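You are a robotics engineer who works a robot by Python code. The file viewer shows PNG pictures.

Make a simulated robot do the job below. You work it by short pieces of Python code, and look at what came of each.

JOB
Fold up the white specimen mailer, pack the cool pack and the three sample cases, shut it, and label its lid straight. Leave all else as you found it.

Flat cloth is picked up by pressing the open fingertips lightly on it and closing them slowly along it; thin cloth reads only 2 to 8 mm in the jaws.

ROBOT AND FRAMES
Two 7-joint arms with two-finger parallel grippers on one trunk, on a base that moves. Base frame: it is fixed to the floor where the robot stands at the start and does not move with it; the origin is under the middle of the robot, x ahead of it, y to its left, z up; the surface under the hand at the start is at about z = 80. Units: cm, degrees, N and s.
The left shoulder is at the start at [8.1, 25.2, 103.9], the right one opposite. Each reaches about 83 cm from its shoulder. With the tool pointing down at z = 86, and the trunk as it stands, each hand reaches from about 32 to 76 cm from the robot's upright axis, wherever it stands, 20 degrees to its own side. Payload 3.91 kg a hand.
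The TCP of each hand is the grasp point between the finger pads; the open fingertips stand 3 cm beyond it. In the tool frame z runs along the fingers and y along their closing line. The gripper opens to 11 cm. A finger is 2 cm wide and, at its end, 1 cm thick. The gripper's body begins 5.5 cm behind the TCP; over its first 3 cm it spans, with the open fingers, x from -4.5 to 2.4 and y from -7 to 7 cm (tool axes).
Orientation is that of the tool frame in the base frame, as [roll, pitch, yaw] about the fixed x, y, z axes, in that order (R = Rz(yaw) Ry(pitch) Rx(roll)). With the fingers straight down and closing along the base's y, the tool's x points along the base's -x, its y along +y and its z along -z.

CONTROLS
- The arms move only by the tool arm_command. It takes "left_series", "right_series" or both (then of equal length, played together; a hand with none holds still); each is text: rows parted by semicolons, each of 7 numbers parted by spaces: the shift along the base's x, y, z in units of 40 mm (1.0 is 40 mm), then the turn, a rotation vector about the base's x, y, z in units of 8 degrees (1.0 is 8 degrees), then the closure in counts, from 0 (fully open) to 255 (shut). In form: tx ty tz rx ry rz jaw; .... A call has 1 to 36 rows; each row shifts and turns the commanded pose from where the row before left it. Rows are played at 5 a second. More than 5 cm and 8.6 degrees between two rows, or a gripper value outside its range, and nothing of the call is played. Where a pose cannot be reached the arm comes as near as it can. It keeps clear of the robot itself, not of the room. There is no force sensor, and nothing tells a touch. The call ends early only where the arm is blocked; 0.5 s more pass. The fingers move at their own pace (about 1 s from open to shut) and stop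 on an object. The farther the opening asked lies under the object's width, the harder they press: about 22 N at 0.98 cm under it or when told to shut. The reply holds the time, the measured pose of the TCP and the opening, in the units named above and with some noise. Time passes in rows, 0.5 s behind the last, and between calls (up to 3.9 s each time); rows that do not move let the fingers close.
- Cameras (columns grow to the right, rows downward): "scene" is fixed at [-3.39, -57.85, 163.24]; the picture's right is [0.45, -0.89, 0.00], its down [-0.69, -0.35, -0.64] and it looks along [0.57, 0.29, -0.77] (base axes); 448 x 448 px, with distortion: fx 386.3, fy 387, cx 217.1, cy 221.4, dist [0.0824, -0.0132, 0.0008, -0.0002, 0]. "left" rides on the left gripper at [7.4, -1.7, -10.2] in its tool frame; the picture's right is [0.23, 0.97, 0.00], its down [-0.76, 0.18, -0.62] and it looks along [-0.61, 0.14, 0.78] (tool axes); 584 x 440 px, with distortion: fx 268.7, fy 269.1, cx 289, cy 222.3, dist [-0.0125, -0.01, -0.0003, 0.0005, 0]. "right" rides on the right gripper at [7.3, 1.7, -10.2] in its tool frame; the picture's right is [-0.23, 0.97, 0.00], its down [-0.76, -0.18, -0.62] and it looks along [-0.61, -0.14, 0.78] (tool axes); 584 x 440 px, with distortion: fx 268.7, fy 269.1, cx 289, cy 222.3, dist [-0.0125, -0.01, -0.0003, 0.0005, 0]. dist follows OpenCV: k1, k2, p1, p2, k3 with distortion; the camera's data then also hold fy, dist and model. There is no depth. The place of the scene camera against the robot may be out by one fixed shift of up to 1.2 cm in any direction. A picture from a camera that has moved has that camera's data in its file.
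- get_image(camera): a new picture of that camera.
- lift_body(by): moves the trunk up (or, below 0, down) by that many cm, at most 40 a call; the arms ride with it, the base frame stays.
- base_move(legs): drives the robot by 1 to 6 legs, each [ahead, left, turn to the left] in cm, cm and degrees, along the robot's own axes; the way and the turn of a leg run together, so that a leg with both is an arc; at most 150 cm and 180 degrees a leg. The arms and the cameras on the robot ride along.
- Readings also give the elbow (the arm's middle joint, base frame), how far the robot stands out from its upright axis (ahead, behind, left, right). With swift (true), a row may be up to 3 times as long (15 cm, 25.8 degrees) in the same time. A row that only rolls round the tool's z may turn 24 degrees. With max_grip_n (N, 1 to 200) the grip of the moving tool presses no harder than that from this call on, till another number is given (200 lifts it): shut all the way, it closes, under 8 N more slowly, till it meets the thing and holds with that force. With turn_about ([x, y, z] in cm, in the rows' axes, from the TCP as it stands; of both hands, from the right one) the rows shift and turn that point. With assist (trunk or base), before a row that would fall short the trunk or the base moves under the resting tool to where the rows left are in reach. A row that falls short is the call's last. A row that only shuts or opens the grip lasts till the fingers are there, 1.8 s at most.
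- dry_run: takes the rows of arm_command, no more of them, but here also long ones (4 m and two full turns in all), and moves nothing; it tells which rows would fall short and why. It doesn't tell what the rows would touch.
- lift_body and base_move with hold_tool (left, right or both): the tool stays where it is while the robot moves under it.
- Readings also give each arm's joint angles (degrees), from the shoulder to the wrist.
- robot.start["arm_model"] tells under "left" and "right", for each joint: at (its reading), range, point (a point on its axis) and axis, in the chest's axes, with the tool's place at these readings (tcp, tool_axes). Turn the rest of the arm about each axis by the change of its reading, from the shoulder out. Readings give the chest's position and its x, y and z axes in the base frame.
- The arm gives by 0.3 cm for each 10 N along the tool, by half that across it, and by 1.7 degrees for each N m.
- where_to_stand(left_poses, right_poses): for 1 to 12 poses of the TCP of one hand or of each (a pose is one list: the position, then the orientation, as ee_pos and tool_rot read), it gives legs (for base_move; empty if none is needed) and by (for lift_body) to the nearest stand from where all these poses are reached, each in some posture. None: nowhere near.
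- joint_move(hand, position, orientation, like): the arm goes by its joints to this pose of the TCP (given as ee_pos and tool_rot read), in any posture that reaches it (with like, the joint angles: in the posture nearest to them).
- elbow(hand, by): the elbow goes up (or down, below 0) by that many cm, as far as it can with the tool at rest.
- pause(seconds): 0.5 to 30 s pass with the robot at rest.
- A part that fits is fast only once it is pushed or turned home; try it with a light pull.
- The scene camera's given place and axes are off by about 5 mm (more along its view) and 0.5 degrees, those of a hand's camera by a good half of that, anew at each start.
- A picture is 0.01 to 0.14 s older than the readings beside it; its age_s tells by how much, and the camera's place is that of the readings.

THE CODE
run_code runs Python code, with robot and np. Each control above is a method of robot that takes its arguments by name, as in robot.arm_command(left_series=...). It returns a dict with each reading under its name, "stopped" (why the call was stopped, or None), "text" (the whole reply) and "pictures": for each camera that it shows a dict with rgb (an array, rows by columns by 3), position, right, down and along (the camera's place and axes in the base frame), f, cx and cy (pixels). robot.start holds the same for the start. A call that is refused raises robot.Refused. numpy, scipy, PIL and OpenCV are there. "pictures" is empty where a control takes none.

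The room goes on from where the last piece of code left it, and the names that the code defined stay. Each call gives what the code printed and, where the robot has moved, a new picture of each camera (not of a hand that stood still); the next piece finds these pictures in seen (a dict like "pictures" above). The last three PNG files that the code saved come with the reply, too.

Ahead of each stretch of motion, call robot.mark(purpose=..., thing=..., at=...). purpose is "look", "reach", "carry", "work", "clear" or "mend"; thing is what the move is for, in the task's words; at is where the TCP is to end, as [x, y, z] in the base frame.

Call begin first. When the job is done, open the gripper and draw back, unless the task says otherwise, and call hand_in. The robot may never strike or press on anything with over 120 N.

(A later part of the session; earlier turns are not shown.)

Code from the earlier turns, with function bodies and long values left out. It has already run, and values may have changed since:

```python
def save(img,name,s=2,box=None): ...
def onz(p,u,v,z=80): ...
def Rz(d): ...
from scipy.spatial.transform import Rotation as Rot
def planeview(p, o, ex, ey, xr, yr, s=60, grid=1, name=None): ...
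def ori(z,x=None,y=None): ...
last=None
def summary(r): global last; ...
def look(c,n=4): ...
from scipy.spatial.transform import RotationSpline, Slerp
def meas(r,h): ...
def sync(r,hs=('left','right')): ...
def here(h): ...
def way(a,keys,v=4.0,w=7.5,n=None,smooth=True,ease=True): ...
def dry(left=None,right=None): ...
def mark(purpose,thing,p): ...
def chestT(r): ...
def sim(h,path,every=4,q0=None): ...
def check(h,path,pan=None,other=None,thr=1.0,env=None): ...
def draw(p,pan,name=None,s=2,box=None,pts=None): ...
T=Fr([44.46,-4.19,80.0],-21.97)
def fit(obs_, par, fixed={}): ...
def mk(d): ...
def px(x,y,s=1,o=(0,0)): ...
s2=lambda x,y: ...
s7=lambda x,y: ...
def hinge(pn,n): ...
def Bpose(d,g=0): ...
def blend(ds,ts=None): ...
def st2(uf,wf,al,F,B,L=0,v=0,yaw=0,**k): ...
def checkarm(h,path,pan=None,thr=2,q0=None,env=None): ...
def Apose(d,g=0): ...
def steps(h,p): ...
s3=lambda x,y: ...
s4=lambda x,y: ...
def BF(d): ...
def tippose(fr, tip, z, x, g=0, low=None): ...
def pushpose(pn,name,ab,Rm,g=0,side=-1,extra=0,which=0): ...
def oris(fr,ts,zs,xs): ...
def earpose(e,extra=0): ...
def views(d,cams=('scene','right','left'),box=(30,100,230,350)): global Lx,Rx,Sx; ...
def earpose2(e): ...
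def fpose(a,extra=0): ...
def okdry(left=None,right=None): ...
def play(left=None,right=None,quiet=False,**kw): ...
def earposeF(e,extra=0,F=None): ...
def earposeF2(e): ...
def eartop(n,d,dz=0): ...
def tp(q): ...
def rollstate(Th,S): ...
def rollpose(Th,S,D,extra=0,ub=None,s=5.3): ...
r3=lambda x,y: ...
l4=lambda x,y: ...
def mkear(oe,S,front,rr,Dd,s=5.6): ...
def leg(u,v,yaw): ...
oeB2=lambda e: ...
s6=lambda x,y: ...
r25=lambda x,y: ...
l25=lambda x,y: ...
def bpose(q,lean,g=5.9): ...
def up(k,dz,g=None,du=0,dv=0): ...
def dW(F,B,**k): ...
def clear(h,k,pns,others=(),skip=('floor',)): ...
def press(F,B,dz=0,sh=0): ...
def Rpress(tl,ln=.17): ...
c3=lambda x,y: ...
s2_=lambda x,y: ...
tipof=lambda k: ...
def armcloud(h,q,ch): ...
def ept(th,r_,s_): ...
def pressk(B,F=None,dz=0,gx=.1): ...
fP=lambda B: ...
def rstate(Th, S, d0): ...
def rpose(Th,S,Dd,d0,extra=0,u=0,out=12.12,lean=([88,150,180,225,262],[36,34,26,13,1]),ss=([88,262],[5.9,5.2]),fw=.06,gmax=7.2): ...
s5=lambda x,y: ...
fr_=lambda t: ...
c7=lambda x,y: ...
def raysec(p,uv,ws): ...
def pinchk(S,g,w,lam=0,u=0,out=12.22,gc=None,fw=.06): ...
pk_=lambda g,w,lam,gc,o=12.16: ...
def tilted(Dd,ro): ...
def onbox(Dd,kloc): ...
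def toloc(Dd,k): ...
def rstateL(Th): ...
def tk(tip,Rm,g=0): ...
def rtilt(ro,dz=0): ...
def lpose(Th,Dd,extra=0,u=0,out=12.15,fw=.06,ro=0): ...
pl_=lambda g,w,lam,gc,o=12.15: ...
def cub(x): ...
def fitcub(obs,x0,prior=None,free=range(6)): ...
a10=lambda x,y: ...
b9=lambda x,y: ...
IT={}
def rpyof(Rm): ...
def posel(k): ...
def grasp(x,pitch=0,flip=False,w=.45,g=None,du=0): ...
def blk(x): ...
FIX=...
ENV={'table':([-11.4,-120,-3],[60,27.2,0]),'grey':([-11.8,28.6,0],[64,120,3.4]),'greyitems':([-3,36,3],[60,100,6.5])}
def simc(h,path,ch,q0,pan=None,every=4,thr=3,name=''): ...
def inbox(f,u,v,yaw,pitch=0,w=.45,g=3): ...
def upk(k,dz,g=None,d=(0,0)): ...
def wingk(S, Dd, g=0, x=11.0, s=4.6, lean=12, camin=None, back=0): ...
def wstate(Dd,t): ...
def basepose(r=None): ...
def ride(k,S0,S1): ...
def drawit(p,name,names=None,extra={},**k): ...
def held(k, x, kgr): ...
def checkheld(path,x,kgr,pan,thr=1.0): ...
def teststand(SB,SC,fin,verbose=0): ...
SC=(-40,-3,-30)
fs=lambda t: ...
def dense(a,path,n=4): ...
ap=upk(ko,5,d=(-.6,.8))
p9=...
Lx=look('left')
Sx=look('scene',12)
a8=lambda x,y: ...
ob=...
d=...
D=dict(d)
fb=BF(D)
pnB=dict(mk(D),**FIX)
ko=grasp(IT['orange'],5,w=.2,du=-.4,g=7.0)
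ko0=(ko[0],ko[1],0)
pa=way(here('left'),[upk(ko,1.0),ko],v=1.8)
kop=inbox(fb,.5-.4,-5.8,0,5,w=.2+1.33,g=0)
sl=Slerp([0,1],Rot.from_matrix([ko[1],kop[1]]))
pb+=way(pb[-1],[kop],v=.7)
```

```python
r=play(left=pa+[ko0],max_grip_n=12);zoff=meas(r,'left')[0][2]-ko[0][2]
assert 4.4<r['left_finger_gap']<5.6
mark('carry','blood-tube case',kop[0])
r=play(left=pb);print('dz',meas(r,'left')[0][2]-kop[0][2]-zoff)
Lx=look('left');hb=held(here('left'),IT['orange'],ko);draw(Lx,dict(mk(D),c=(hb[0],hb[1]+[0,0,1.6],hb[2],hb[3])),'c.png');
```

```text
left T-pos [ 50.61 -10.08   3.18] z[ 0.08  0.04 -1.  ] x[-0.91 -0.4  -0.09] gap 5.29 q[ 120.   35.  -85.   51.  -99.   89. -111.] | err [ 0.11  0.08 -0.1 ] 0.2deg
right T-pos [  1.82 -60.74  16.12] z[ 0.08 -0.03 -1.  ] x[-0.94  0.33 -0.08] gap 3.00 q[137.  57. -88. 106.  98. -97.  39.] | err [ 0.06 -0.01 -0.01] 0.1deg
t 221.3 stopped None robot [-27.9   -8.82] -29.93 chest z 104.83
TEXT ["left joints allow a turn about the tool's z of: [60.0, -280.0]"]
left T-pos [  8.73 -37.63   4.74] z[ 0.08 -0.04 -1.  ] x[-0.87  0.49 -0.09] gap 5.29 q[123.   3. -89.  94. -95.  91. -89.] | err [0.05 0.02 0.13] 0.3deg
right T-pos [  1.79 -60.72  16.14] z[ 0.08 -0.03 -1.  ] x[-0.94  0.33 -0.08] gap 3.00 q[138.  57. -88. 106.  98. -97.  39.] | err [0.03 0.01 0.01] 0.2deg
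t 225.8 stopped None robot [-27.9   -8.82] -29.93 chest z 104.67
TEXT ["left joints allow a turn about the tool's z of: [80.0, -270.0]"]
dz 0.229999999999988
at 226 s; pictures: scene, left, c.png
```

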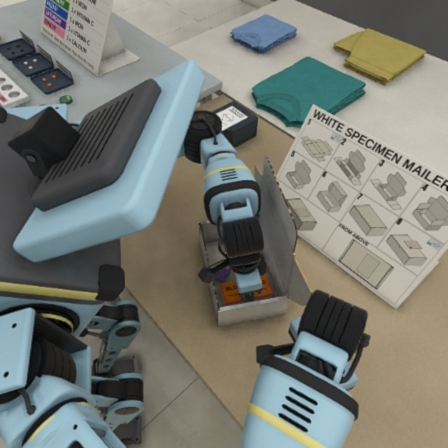

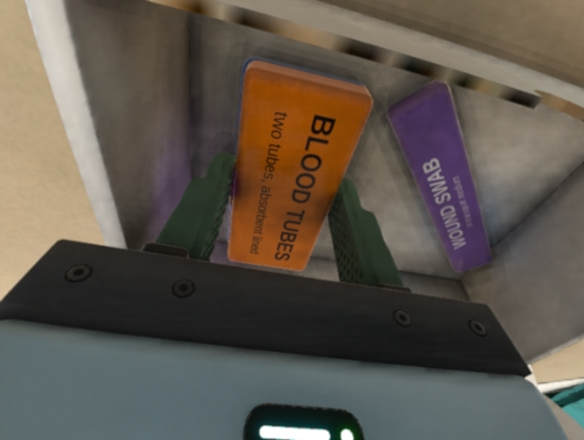

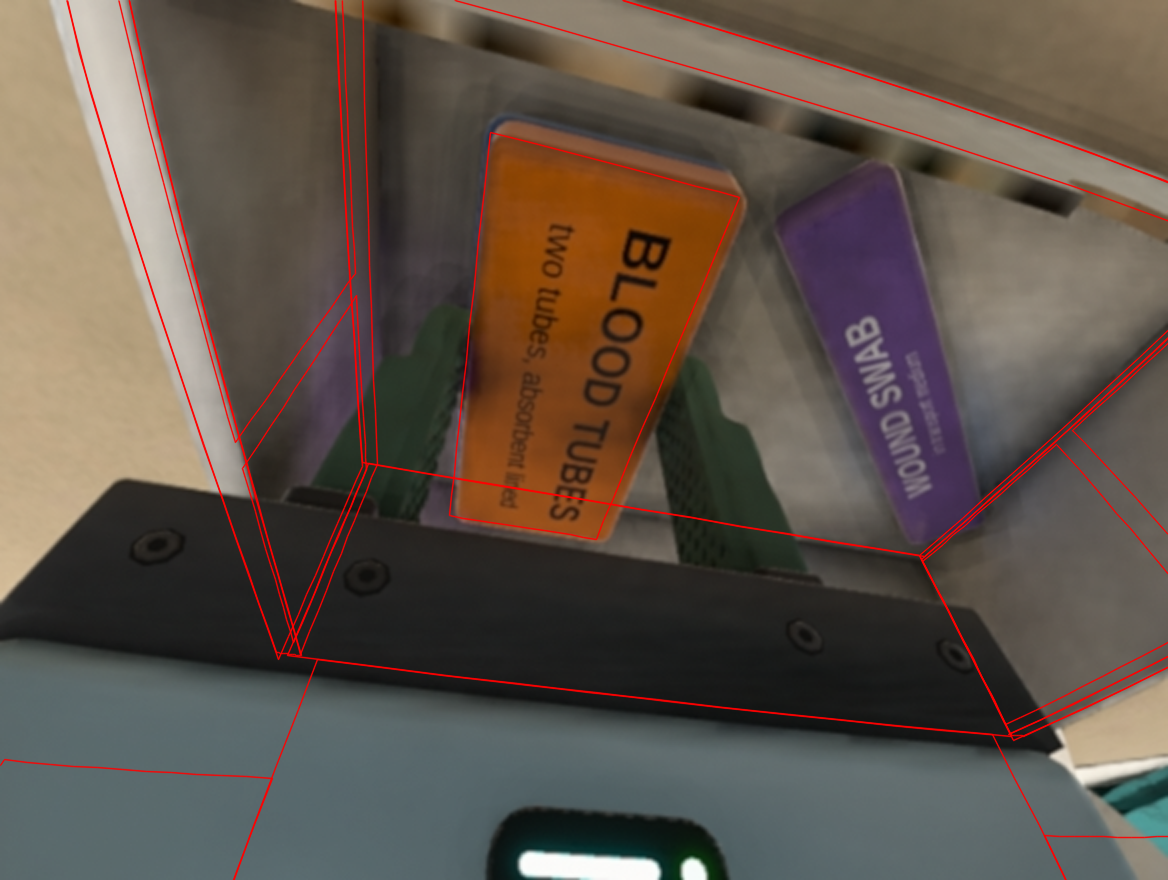

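```python
print('grey card corner',onz(Sx,*px(297,227,3),3.3),onz(Sx,*px(420,178,3),3.3),'tray',onz(Sx,*px(218,250,3),3.3))
ENV['greycard']=([28,60,3],[52,120,35])
k0=upk(kop,-.15);k1=(k0[0],k0[1],6.3)
IT['green'][[0,1,2,3,4,5]]=[30.6,18.8,-49.7,8.5,3.15,1.0]
kgr=grasp(IT['green'],0,True,w=.17,g=5.2)
def yawk(k,y): return Rz(y)@k[1]
Rv=lambda y:Rz(y)@ori([0,0,-1],x=[-1,0,0])
pc=[k0,k1]+way(k1,[upk(k1,4),upk(k1,7.6,d=fb.R[:2,:2]@[-.8,1.]),(fb.w([-2,14,13.3]),Rz(12)@Rv(D['yaw']),5.5),(np.array([21,-4,13.]),Rv(40),5.2),(np.array([28,12,10.5]),Rv(108)),upk(kgr,4)],v=4.3,w=8.4)
print(len(pc))
check('left',dense(k1,pc[2:]+[kgr],2),pnB,thr=1.8);q=simc('left',pc+[kgr],chestT(last),last['left_joint angles'],pnB,4,thr=6);dry(left=pc+[kgr])
```

```text
grey card corner [29.2  62.31  3.3 ] [47.21 62.36  3.3 ] tray [19.42 63.79  3.3 ]
27
left near: {'finger-fearR': '1.25@0(0-1)', 'finger-bearR': '1.25@0(0-1)', 'finger-outerR': '1.50@0(0-1)', 'finger-bridgeR': '0.95@1(0-2)', 'finger-innerR': '0.85@0(0-3)', 'finger-table': '0.17@51(51-51)'}
   0 [124.   3. -91.  94. -94.  89. -89.] e0.0 elbow [20. -9. 24.]
   4 [135.   9. -89. 100. -82.  91. -86.] e0.0 elbow [21. -5. 30.]
   8 [138.  38. -91. 117. -76.  92. -86.] e0.0 elbow [25. 11. 30.]
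   12 [140.  56. -92. 127. -76.  94. -61.] e0.0 elbow [22. 21. 29.]
   16 [139.  72. -91. 130. -77.  98. -40.] e0.0 elbow [18. 29. 27.]
   20 [135.  84. -87. 126. -81. 100. -23.] e0.0 elbow [14. 34. 25.]
   24 [126.  95. -84. 119. -86.  98.  -8.] e0.0 elbow [ 9. 38. 24.]
   27 [117.  98. -86. 114. -90.  87.  -4.] e0.0 elbow [ 7. 39. 24.]
 left margin 14 err 0.00 end [117.  98. -86. 114. -90.  87.  -4.] arm near {'lid': '1.7@0', 'tuck': '1.5@2', 'wingL': '3.0@0'}
28 rows: every row is in reach
at 226 s; pictures: scene
```

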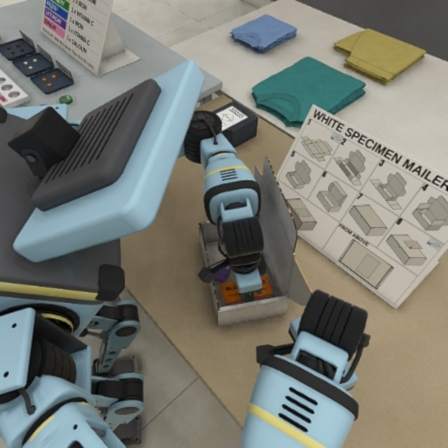

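```python
mark('clear','blood-tube case',upk(k1,7.6)[0])
mark('reach','slides case',kgr[0])
r=play(left=pc);print(T.l(r['left_elbow']))
Lx=look('left');drawit(Lx,'c.png',['green','disp'])
```

```text
left T-pos [30.7  18.92  7.2 ] z[-0.  0. -1.] x[ 0.65 -0.76 -0.  ] gap 5.16 q[118.  98. -80. 114. -88.  93.  -4.] | err [0.1  0.12 0.03] 0.2deg
right T-pos [  1.81 -60.75  16.12] z[ 0.08 -0.03 -1.  ] x[-0.94  0.33 -0.08] gap 3.00 q[138.  57. -88. 106.  98. -97.  39.] | err [ 0.05 -0.01 -0.01] 0.1deg
t 232.2 stopped None robot [-27.9   -8.82] -29.93 chest z 104.68
TEXT ["left joints allow a turn about the tool's z of: [160.0, -170.0]"]
[ 7.07 38.73 24.12]
at 232 s; pictures: scene, left, c.png
```

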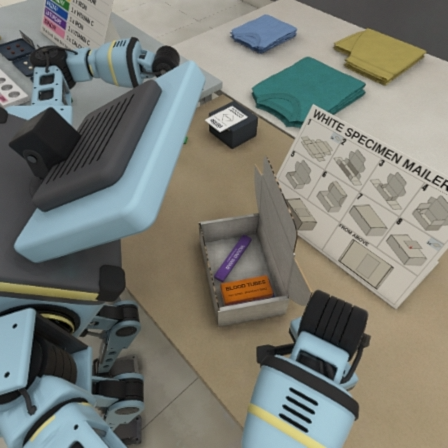

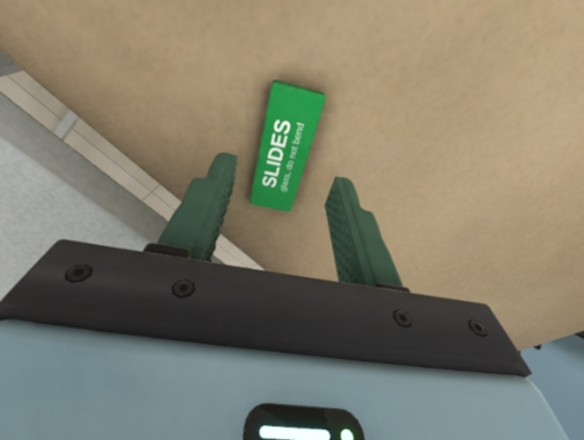

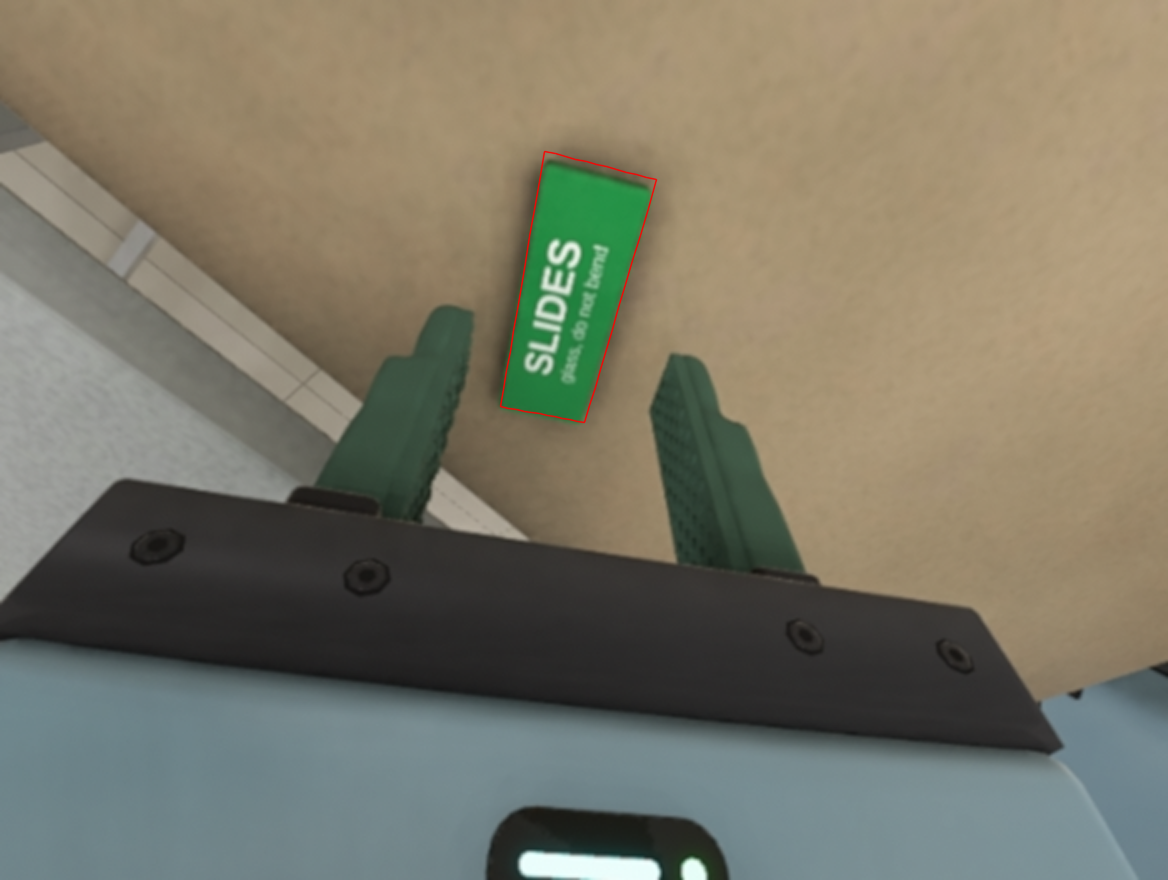

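```python
Sx=look('scene');Lx=look('left');Rx=look('right')
draw(Sx,{},'a.png',s=2)
drawit(Lx,'b.png',['green'])
draw(Rx,pnB,'c.png')
summary(last)
```

```text
left T-pos [30.7  18.92  7.2 ] z[-0.  0. -1.] x[ 0.65 -0.76 -0.  ] gap 5.16 q[118.  98. -80. 114. -88.  93.  -4.] | err [0.1  0.12 0.03] 0.2deg
right T-pos [  1.81 -60.75  16.12] z[ 0.08 -0.03 -1.  ] x[-0.94  0.33 -0.08] gap 3.00 q[138.  57. -88. 106.  98. -97.  39.] | err [ 0.05 -0.01 -0.01] 0.1deg
t 232.2 stopped None robot [-27.9   -8.82] -29.93 chest z 104.68
at 232 s; pictures: a.png, b.png, c.png
```

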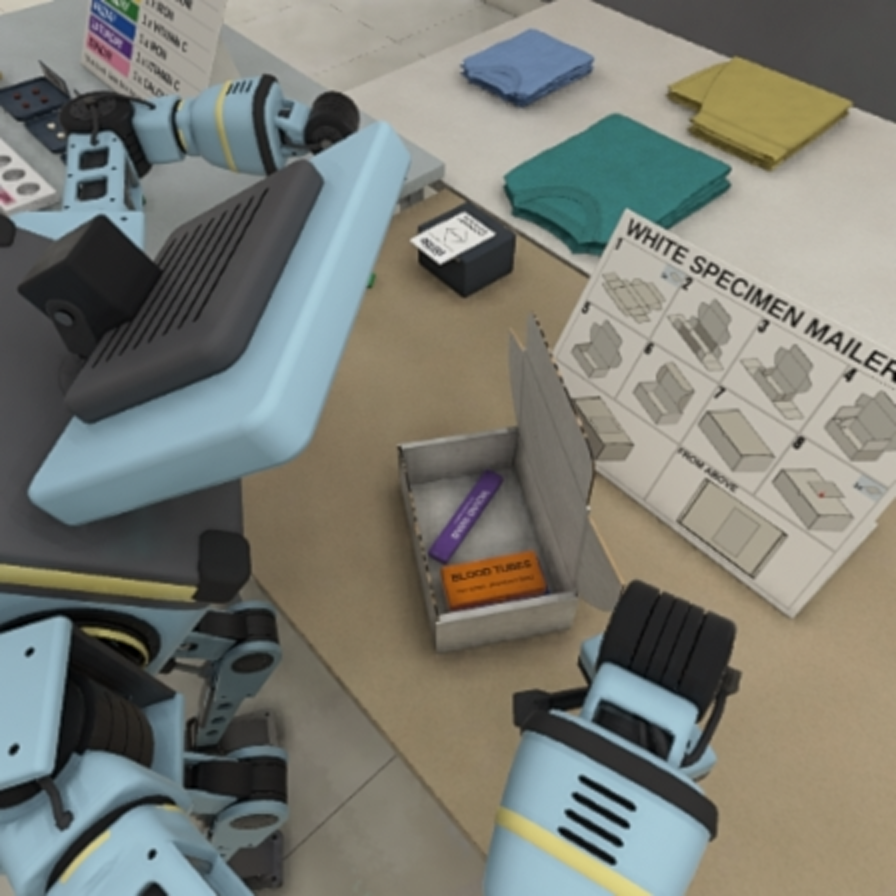

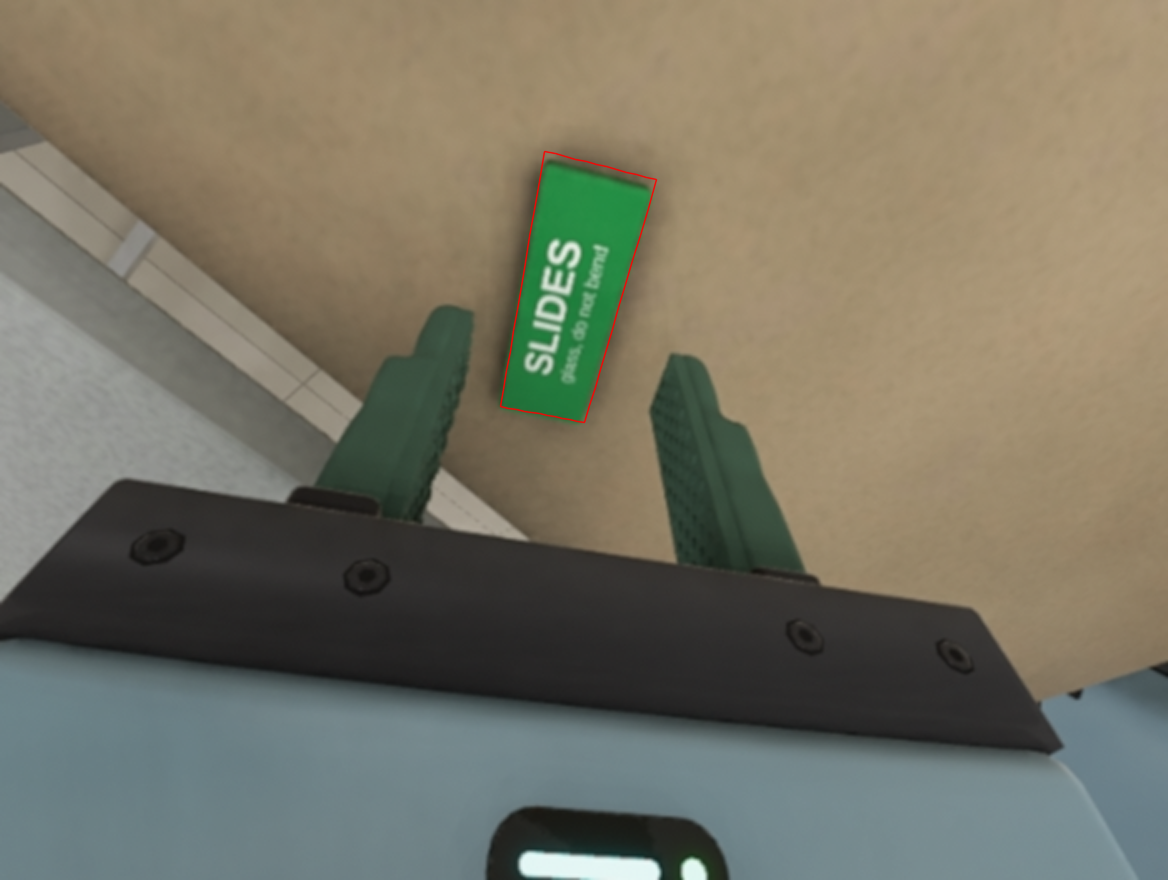

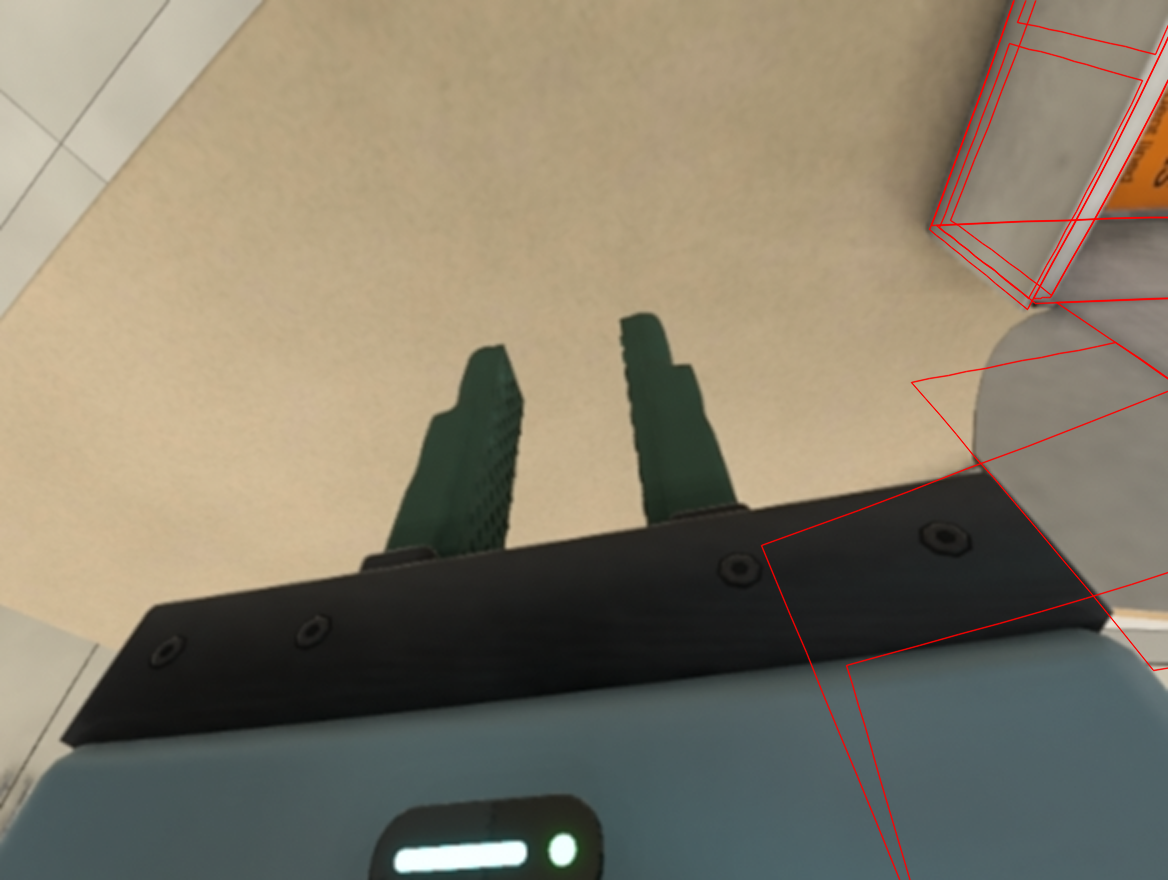

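```python
kgr=grasp(IT['green'],0,True,w=.17,g=5.2)
kgr=(kgr[0]-[.1,.12,0],kgr[1],kgr[2])
p1=way(here('left'),[kgr],v=1.6)
kc=upk(kgr,0,g=0)
kp=inbox(fb,-1.3,-5.3,90,0,w=.17+2.95,g=0)
print(fb.R.T@kp[1], np.degrees(Rot.from_matrix(kp[1]@kc[1].T).as_rotvec()))
Rmid=Slerp([0,1],Rot.from_matrix([kc[1],kp[1]]))(.75).as_matrix()
p2=way(kc,[upk(kc,5,d=(-1,-1)),(fb.w([-2,18,14.5]),Rmid,0),(fb.w([-1.6,0,14]),kp[1],0),upk(kp,3.5)],v=4.2)
print(len(p1),len(p2))
dd=dense(kc,p2+way(p2[-1],[kp],v=1.5))
check('left',dd,pnB,other=[here('right')]);checkheld(dd,IT['green'],kgr,pnB);checkarm('left',dd,pnB)
sim('left',p1+p2,every=4)
dry(left=p1+p2+[kp])
```

```text
[[ 0. -1.  0.]
 [-1. -0.  0.]
 [ 0.  0. -1.]] [  0.     0.   -69.93]
4 18
left near: {'finger-table': '0.66@0(0-0)', 'body-lid': '0.99@51(51-51)', 'body-tuck': '0.96@51(51-52)'}
held near {}
left arm near: {'tuck': '1.1@72'}
   0 [117.  98. -80. 114. -88.  92.  -4.] e0.0 elbow [ 7. 39. 24.]
   4 [114.  99. -80. 115. -89.  89.  -3.] e0.0 elbow [ 7. 39. 24.]
   8 [118.  86. -70. 125. -81. 103.  -0.] e0.0 elbow [13. 35. 24.]
   12 [126.  58. -74. 124. -79. 104.   7.] e0.0 elbow [23. 22. 25.]
   16 [133.  31. -83. 113. -78.  98.   4.] e0.0 elbow [25.  7. 29.]
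   20 [133.   6. -89.  95. -81.  91.  -1.] e0.0 elbow [21. -7. 29.]
   21 [132.   4. -91.  93. -81.  89.  -1.] e0.0 elbow [20. -8. 28.]
left min margin 10 max err 0.00
23 rows: every row is in reach
at 232 s; pictures: scene
```

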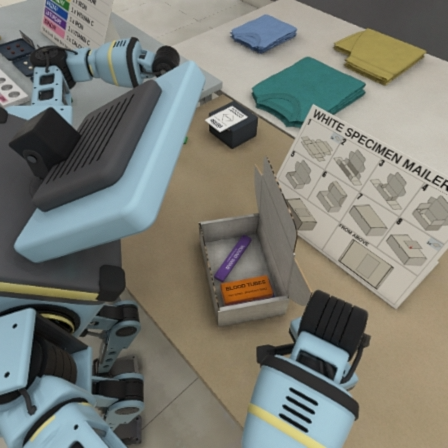

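```python
kp=inbox(fb,-2.1,-5.3,90,0,w=.17+2.95,g=0)
p2=way(kc,[upk(kc,5,d=(-1,-1)),(fb.w([-3,18,14.5]),Rmid,0),(fb.w([-2.6,0,14]),kp[1],0),upk(kp,3.0)],v=4.2)
dd=dense(kc,p2+way(p2[-1],[kp],v=1.5))
check('left',dd,pnB,other=[here('right')]);checkheld(dd,IT['green'],kgr,pnB);checkarm('left',dd,pnB)
mark('reach','slides sample case',kgr[0])
r=play(left=p1+[kc],max_grip_n=10)
g=r['left_finger_gap']
if 2.6<g<3.4:
    mark('carry','slides sample case',kp[0])
    r=play(left=p2)
    Lx=look('left');drawit(Lx,'b.png',['cool'],extra={k:pnB[k] for k in('front','floor','innerL','innerR')})
```

```text
left near: {'finger-table': '0.66@0(0-0)'}
held near {}
left arm near: {'tuck': '1.7@71'}
left T-pos [30.66 18.64  2.96] z[-0.  0. -1.] x[ 0.65 -0.76 -0.  ] gap 3.14 q[114.  98. -84. 114. -90.  86.  -4.] | err [ 0.16 -0.04 -0.21] 0.1deg
right T-pos [  1.82 -60.74  16.12] z[ 0.08 -0.03 -1.  ] x[-0.94  0.33 -0.08] gap 3.00 q[138.  57. -88. 106.  98. -97.  39.] | err [ 0.06 -0.01 -0.01] 0.1deg
t 234.8 stopped None robot [-27.9   -8.82] -29.93 chest z 104.68
TEXT ["left joints allow a turn about the tool's z of: [160.0, -170.0]"]
left T-pos [  7.16 -36.18   9.08] z[ 0. -0. -1.] x[-0.5  -0.87  0.  ] gap 3.15 q[126.   4. -85.  95. -87.  95.   2.] | err [-0.09  0.07 -0.04] 0.2deg
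right T-pos [  1.63 -60.7   16.05] z[ 0.08 -0.03 -1.  ] x[-0.94  0.33 -0.08] gap 3.00 q[138.  57. -88. 106.  98. -98.  39.] | err [-0.13  0.03 -0.08] 0.2deg
t 238.9 stopped None robot [-27.9   -8.82] -29.93 chest z 104.63
TEXT ["left joints allow a turn about the tool's z of: [170.0, -170.0]"]
at 239 s; pictures: scene, left, b.png
```

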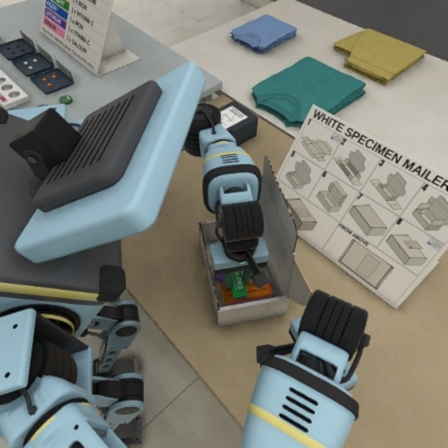

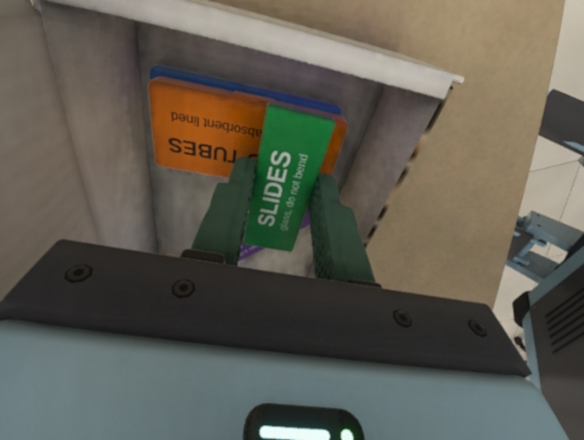

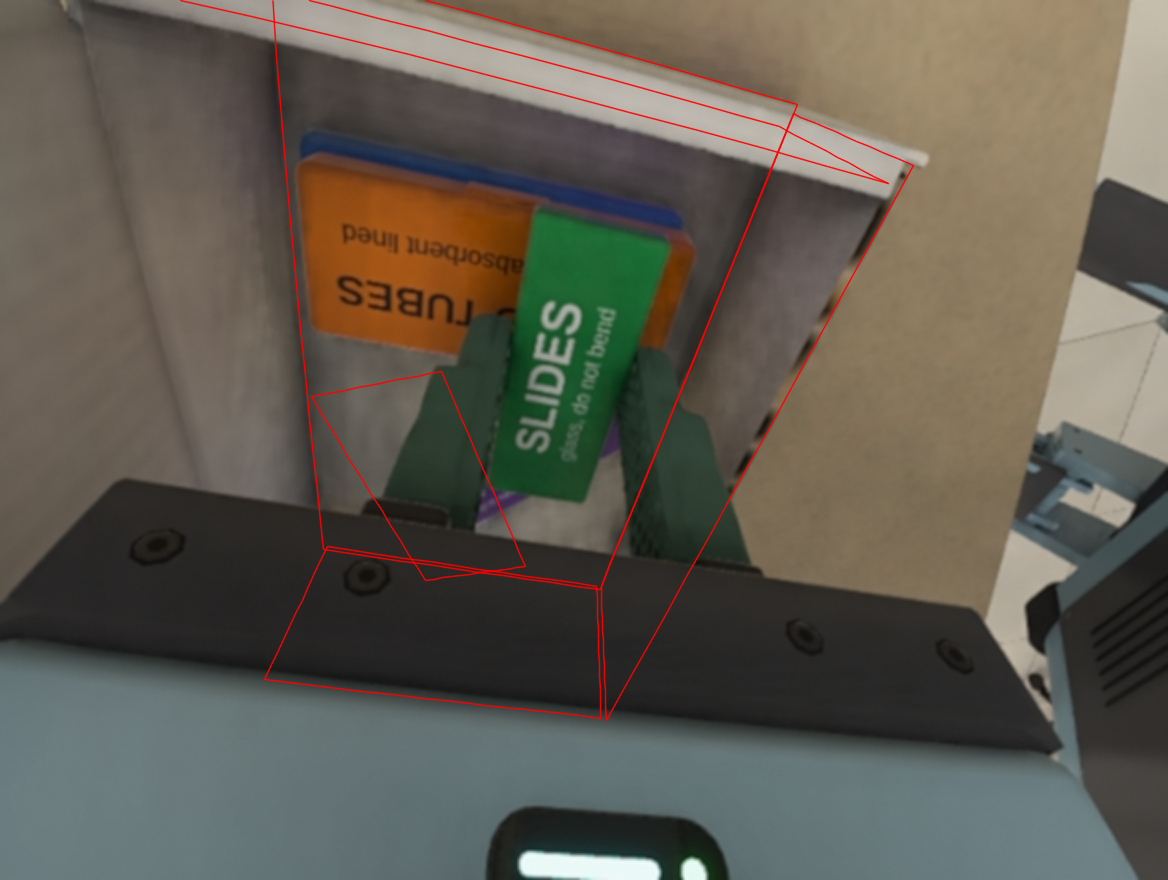

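```python
for uv in [(298,160),(695,243),(312,335)]:
    print(fb.l(onz(Lx,*s2_(uv) ,2.95)) if False else fb.l(onz(Lx,(uv[0]+.5)/2-.5,(uv[1]+.5)/2-.5,2.95)))
for uv in [(538,207),(668,238),(583,502),(488,490)]:
    print('g',fb.l(onz(Lx,(uv[0]+.5)/2-.5,(uv[1]+.5)/2-.5,7.12)))
Sx0=Sx
for uv in [(431,550),(443,563),(503,480),(490,470)]:
    print('swab',fb.l(onz(Sx0,(uv[0]+.5)/2-.5,(uv[1]+.5)/2-.5,1.5)))
print(SC,basepose(),leg(*SC))
```

```text
[ 5.98 -7.94  2.95]
[-5.27 -8.2   2.95]
[ 5.98 -2.59  2.95]
g [-0.65 -9.27  7.12]
g [-3.51 -9.27  7.12]
g [-3.52 -1.12  7.12]
g [-0.6  -0.97  7.12]
swab [-5.87  0.2   1.5 ]
swab [-4.81 -1.83  1.5 ]
swab [5.25 8.62 1.5 ]
swab [ 4.   10.52  1.5 ]
(-40, -3, -30) (np.float64(-27.897184455161266), np.float64(-8.817233096312512), -29.93) [-13.39, -1.01, -0.07]
at 239 s; pictures: none, as the robot has not moved
```

```python
kp2=upk(kp,-.1)
p3=way(here('left'),[kp2],v=1.2)
r=play(left=[(k[0],k[1],0) for k in p3]+[upk(kp2,0,g=4.8)],quiet=True)
kup=(fb.w([-3,-1,15]),kp[1],3.5)
mark('clear','slides sample case',kup[0])
r=play(left=way(upk(kp2,0,g=4.8),[upk(kp2,4,g=4.8),kup],v=3.5))
```

```text
TEXT ["left joints allow a turn about the tool's z of: [170.0, -170.0]"]
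left T-pos [  8.77 -31.94  15.1 ] z[-0.01 -0.   -1.  ] x[-0.49 -0.87  0.  ] gap 4.04 q[131.  11. -79. 101. -80. 100.   2.] | err [0.18 0.13 0.1 ] 0.4deg
right T-pos [  1.61 -60.72  16.04] z[ 0.08 -0.03 -1.  ] x[-0.94  0.33 -0.08] gap 3.00 q[138.  57. -88. 106.  98. -98.  39.] | err [-0.15  0.02 -0.09] 0.1deg
t 241.9 stopped None robot [-27.9   -8.82] -29.93 chest z 104.63
TEXT ["left joints allow a turn about the tool's z of: [170.0, -190.0]"]
at 242 s; pictures: scene, left
```

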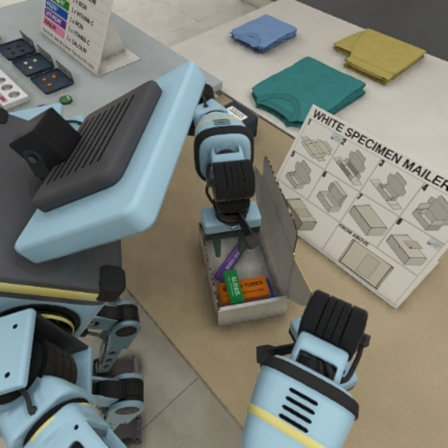

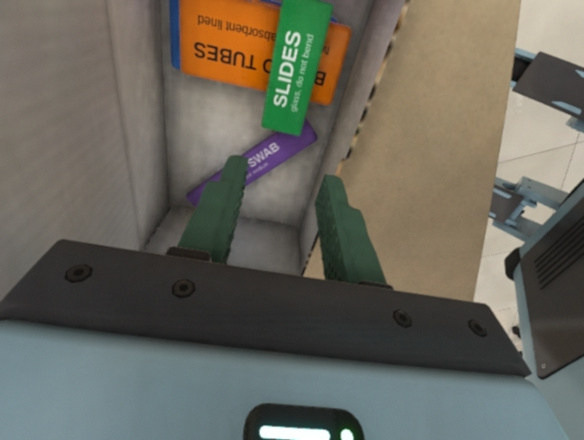

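```python
S0=basepose()
kl=ride(here('left'),S0,SC);kr=ride(here('right'),S0,SC)
print(fb.l(kl[0]),fb.l(kr[0]))
mark('reach','mailer lid wings',kl[0])
r=robot.base_move(legs=[leg(*SC)]);sync(r);summary(r)
Sx=look('scene');Lx=look('left');Rx=look('right')
draw(Sx,pnB,'a.png',s=5,box=(180,130,360,340));draw(Rx,pnB,'b.png');draw(Lx,pnB,'c.png')
```

```text
[-16.4   -1.98  15.  ] [ -8.2  -30.28  16.13]
left T-pos [ -3.31 -26.11  15.18] z[ 0. -0. -1.] x[-0.49 -0.87  0.  ] gap 3.47 q[131.  11. -79. 102. -81. 100.   3.] | err [0. 0. 0.] 0.0deg
right T-pos [-10.21 -55.01  16.11] z[ 0.08 -0.03 -1.  ] x[-0.94  0.33 -0.08] gap 3.00 q[138.  57. -88. 106.  98. -98.  39.] | err [0. 0. 0.] 0.0deg
t 243.5 stopped None robot [-39.29  -3.19] -29.83 chest z 104.54
at 244 s; pictures: scene, right, left, a.png, b.png, c.png
```

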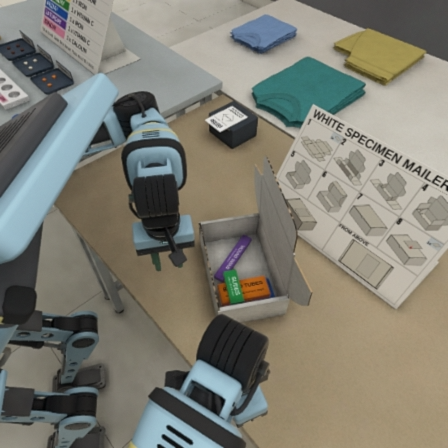

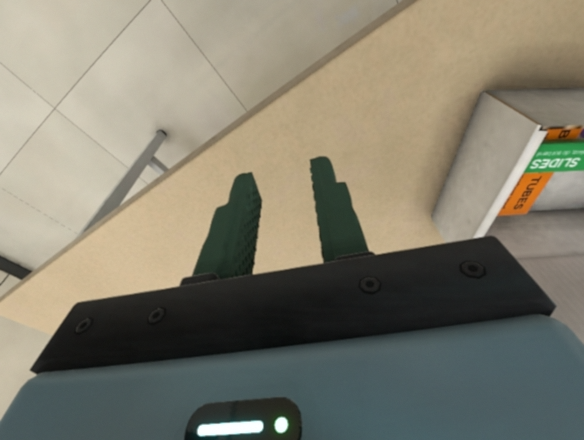

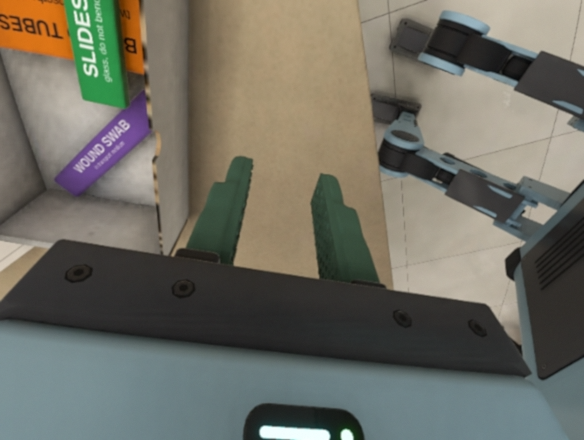

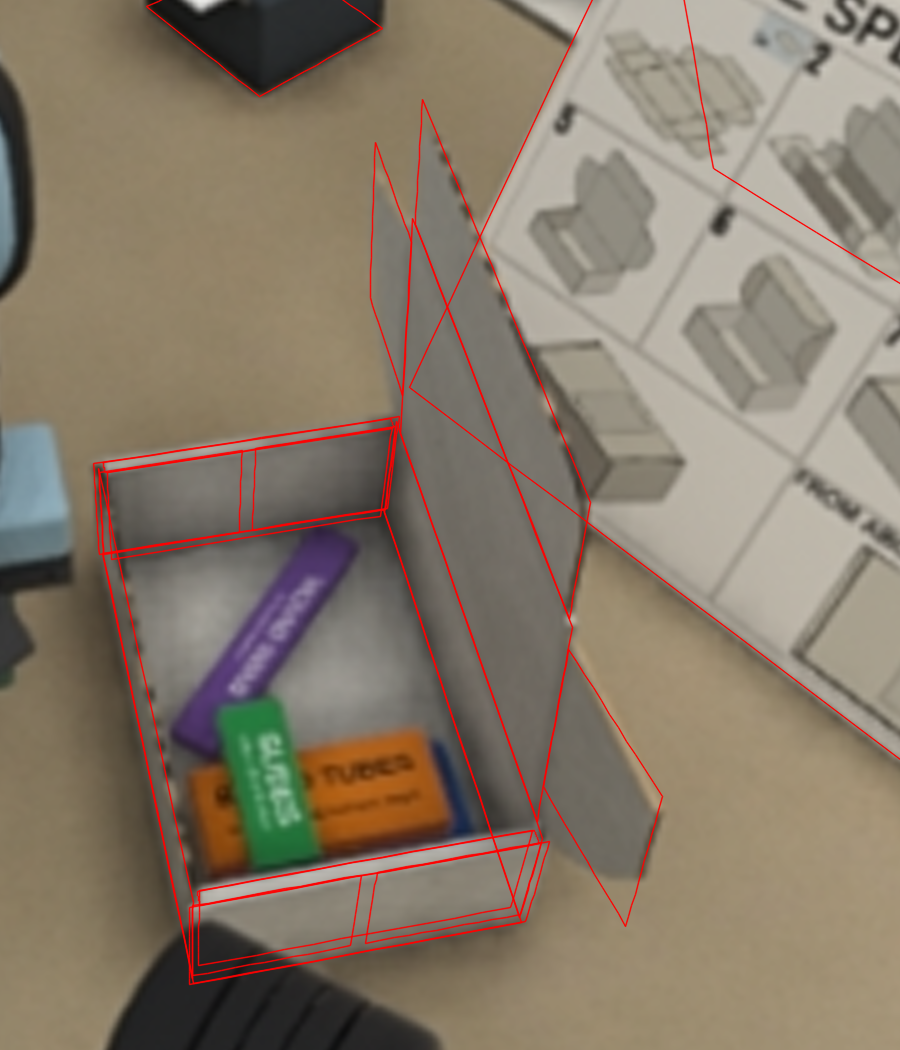

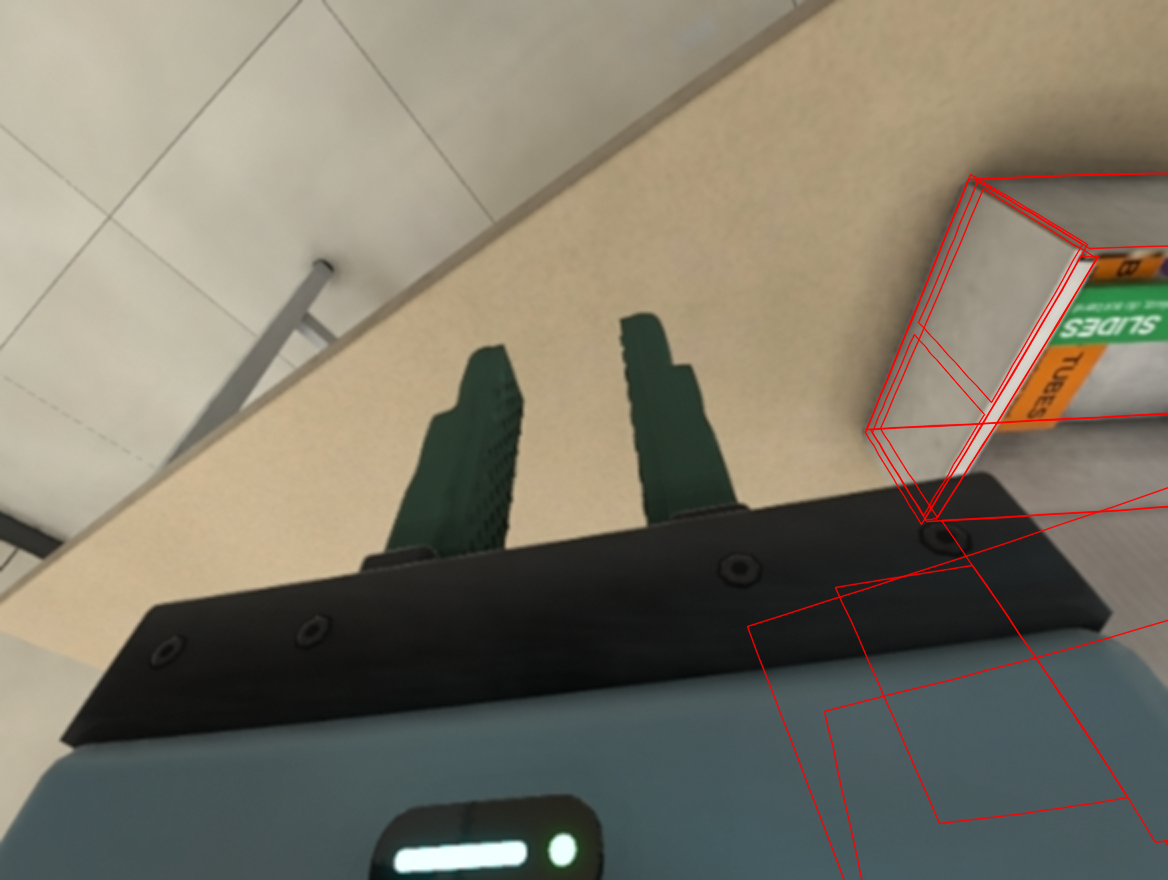

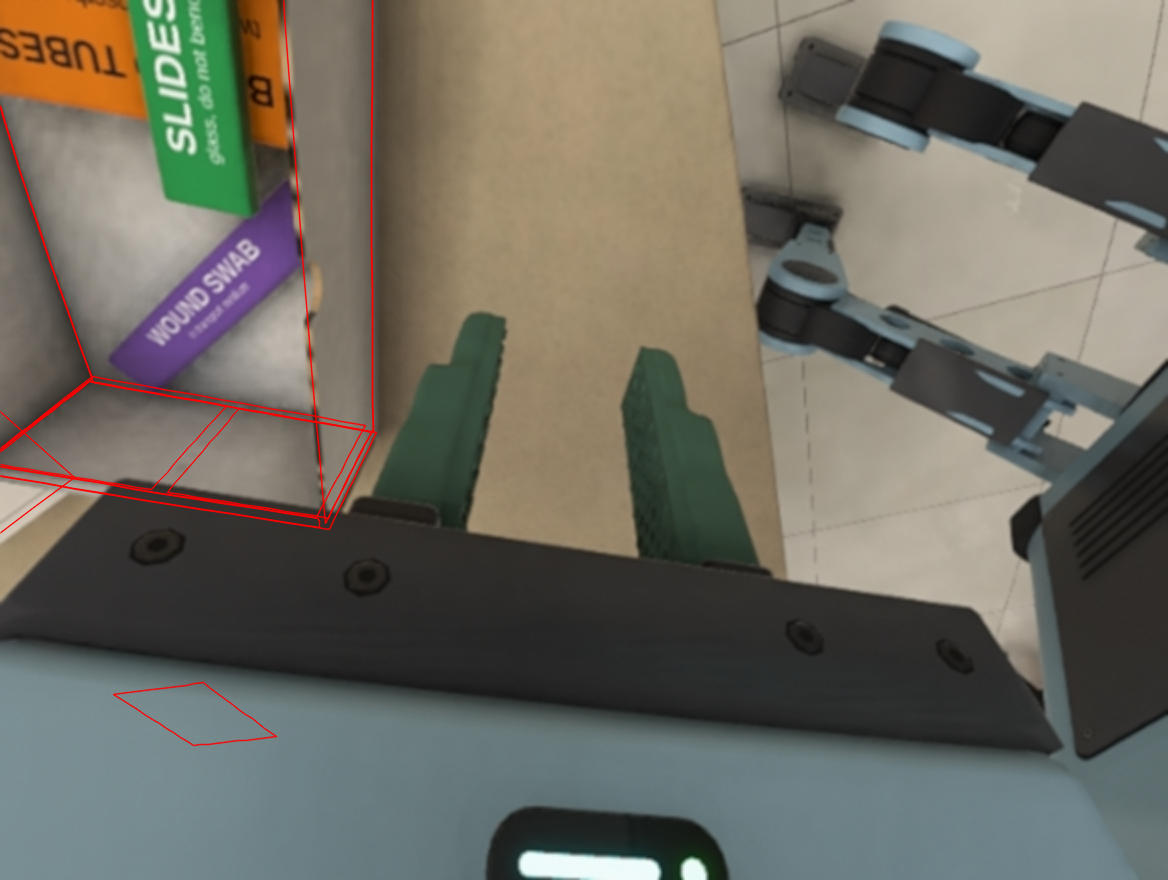

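```python
Rp,o,_,_=mk(D)['wingR']
Sx=look('scene',8)
im=planeview(Sx,o,-Rp[:,1],-Rp[:,0],(-2,9),(-17,2),s=45,name='a.png')
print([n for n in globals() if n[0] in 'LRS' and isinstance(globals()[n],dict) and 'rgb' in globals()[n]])
```

```text
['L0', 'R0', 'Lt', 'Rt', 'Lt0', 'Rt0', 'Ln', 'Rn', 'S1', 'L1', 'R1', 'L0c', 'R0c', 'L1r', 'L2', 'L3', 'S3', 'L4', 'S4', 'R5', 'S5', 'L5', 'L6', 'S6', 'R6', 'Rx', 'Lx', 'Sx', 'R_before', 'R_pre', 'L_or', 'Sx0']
at 244 s; pictures: a.png
```

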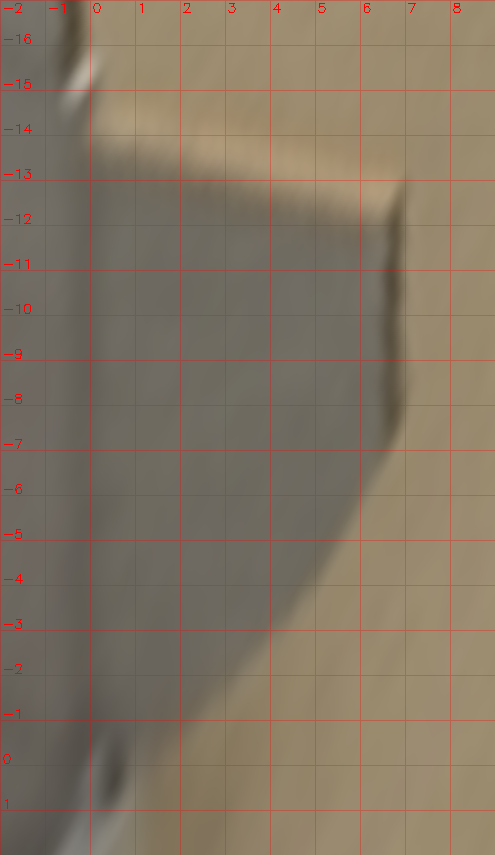

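```python
def wstate(Dd,t,Lend=52):
    f=np.interp(t,[0,1,2],[0,1,1])
    return dict(Dd,wL=Dd['wL']+(95-Dd['wL'])*f,wR=Dd['wR']+(95-Dd['wR'])*f,L=np.interp(t,[0,1,2],[Dd['L'],3,Lend]))
preL=wingk('L',D,g=3.2,back=4.2);preR=wingk('R',D,g=3.2,back=4.2)
print(fb.l(preL[0]),fb.l(preR[0]))
aL=here('left');aR=here('right')
pL=way(aL,[(fb.w([-6,11,25]),None,3.3),(fb.w([3,16.5,27]),preL[1],3.2),preL],v=3.6)
Rm_=Slerp([0,1],Rot.from_matrix([aR[1],preR[1]]))(.8).as_matrix()
pR=way(aR,[(fb.w([4,-21,27]),Rm_,3.2),preR],v=3.6)
n=max(len(pL),len(pR));print(len(pL),len(pR))
pL=way(aL,[(fb.w([-6,11,25]),None,3.3),(fb.w([3,16.5,27]),preL[1],3.2),preL],v=3.6,n=n)
pR=way(aR,[(fb.w([4,-21,27]),Rm_,3.2),preR],v=3.6,n=n)
for h,p in(('left',pL),('right',pR)):
    dd=dense(here(h),p,2);check(h,dd,pnB,thr=1.5);checkarm(h,dd,pnB)
ts=np.linspace(0,2,25)
fL=[wingk('L',wstate(D,t)) for t in ts];fR=[wingk('R',wstate(D,t)) for t in ts]
pnf=lambda i:dict(mk(wstate(D,ts[i])),**FIX)
check('left',fL,pnf,other=fR,thr=1.5);check('right',fR,pnf,thr=1.5)
qL=sim('left',pL+fL,every=4);qR=sim('right',pR+fR,every=4)
dry(left=pL+fL,right=pR+fR)
```

```text
[ 6.72 17.1  25.62] [  7.74 -17.    25.68]
11 14
left near: {}
left arm near: {}
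right near: {}
right arm near: {}
left near: {'finger-wingL': '-0.10@4(0-24)'}
right near: {'finger-wingR': '-0.10@8(0-24)', 'body-tuck': '1.25@12(12-24)'}
   0 [133.  12. -80. 102. -79. 100.   1.] e0.0 elbow [10.  2. 29.]
   4 [142.  22. -83.  96. -72. 102. -13.] e0.0 elbow [11.  8. 34.]
   8 [146.  26. -87.  80. -71. 103. -32.] e0.0 elbow [11. 10. 35.]
   12 [144.  22. -88.  55. -72.  99. -54.] e0.0 elbow [11.  8. 34.]
   16 [141.  26. -91.  66. -74.  90. -34.] e0.0 elbow [12. 10. 33.]
   20 [144.  29. -93.  79. -78.  86.   8.] e0.0 elbow [12. 12. 34.]
   24 [145.  26. -94.  83. -83.  88.  46.] e0.0 elbow [11. 10. 35.]
   28 [146.  27. -95.  94. -92.  86.  73.] e0.0 elbow [11. 11. 35.]
   32 [ 144.   32.  -97.  115. -113.   83.   91.] e0.0 elbow [12. 13. 33.]
   36 [ 139.   32. -103.  129. -138.   89.  107.] e0.0 elbow [13. 13. 30.]
   38 [ 136.   31. -108.  133. -152.   93.  114.] e0.0 elbow [13. 12. 29.]
left min margin 11 max err 0.00
   0 [139.  56. -87. 104.  99. -98.  35.] e0.0 elbow [-40. -62.  29.]
   4 [ 143.   46.  -85.   89.  103. -102.    4.] e0.0 elbow [-36. -60.  32.]
   8 [ 144.   34.  -85.   71.  105. -102.  -29.] e0.0 elbow [-30. -57.  34.]
   12 [ 143.   18.  -86.   44.  105. -103.  -67.] e0.0 elbow [-22. -51.  34.]
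   16 [139.  24. -88.  60. 105. -94. -45.] e0.0 elbow [-24. -54.  32.]
   20 [141.  29. -89.  77. 101. -88.   1.] e0.0 elbow [-26. -55.  33.]
   24 [143.  26. -91.  82.  96. -89.  44.] e0.0 elbow [-25. -54.  34.]
   28 [144.  26. -93.  94.  87. -87.  72.] e0.0 elbow [-26. -54.  34.]
   32 [142.  32. -95. 115.  67. -84.  90.] e0.0 elbow [-28. -56.  32.]
   36 [ 136.   33. -100.  129.   41.  -90.  105.] e0.0 elbow [-28. -57.  29.]
   38 [ 132.   32. -105.  133.   26.  -94.  110.] e0.0 elbow [-27. -57.  27.]
right min margin 11 max err 0.00
39 rows: every row is in reach
at 244 s; pictures: scene
```

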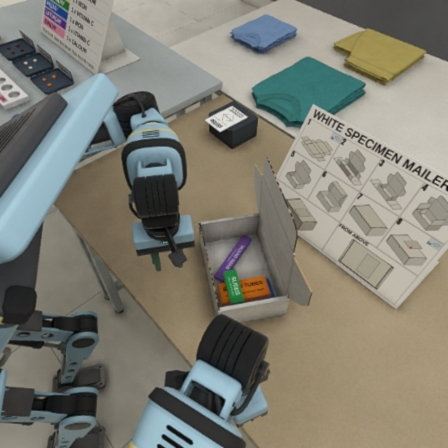

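```python
print([j['range'] for j in robot.start['arm_model']['left']['joints']] if 'joints' in robot.start['arm_model']['left'] else robot.start['arm_model']['left'])
mark('reach','mailer lid wings',preL[0])
r=play(left=pL,right=pR,max_grip_n=200)
Sx=look('scene');Lx=look('left');Rx=look('right')
draw(Rx,pnB,'b.png');draw(Lx,pnB,'c.png')
```

```text
{'at': [129.01, 14.79, -70.16, 103.11, -79.6, 109.3, -88.97], 'range': [[-66.0, 170.0], [-23.0, 147.0], [-147.0, 147.0], [2.0, 144.0], [-164.0, 164.0], [-115.0, 115.0], [-172.0, 172.0]], 'point': [[2.0, 18.2, 0.0], [2.0, 25.2, 0.0], [9.5, 27.75, 6.08], [26.92, 30.97, 21.5], [27.17, 21.82, 26.17], [23.06, 2.11, 31.73], [26.1, 2.11, 27.15]], 'axis': [[0.0, -1.0, 0.0], [-0.6294, 0.0, 0.7771], [-0.7513, -0.2553, -0.6086], [0.6594, -0.3281, -0.6764], [0.1967, 0.9437, -0.266], [0.8327, -0.0176, 0.5534], [-0.5535, 0.0, 0.8328]], 'slides': [False, False, False, False, False, False, False], 'tcp': [33.57, 2.11, 15.91], 'tool_axes': [[-0.8328, -0.0004, -0.5535], [-0.0004, 1.0, -0.0002], [0.5535, 0.0, -0.8328]]}
left T-pos [ 26.2  -21.23  25.51] z[-0.06 -0.21 -0.98] x[-0.51 -0.84  0.21] gap 3.15 q[140.  20. -82.  50. -77. 102. -57.] | err [ 0.22 -0.09 -0.11] 0.2deg
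right T-pos [  9.97 -51.38  25.45] z[ 0.11  0.17 -0.98] x[-0.31 -0.93 -0.19] gap 3.21 q[ 140.   15.  -79.   40.   99. -105.  -72.] | err [-0.05 -0.1  -0.23] 0.4deg
t 246.8 stopped None robot [-39.33  -3.17] -29.83 chest z 104.56
TEXT ["left joints allow a turn about the tool's z of: [110.0, -230.0]", "right joints allow a turn about the tool's z of: [240.0, -100.0]"]
at 247 s; pictures: scene, right, left, b.png, c.png
```

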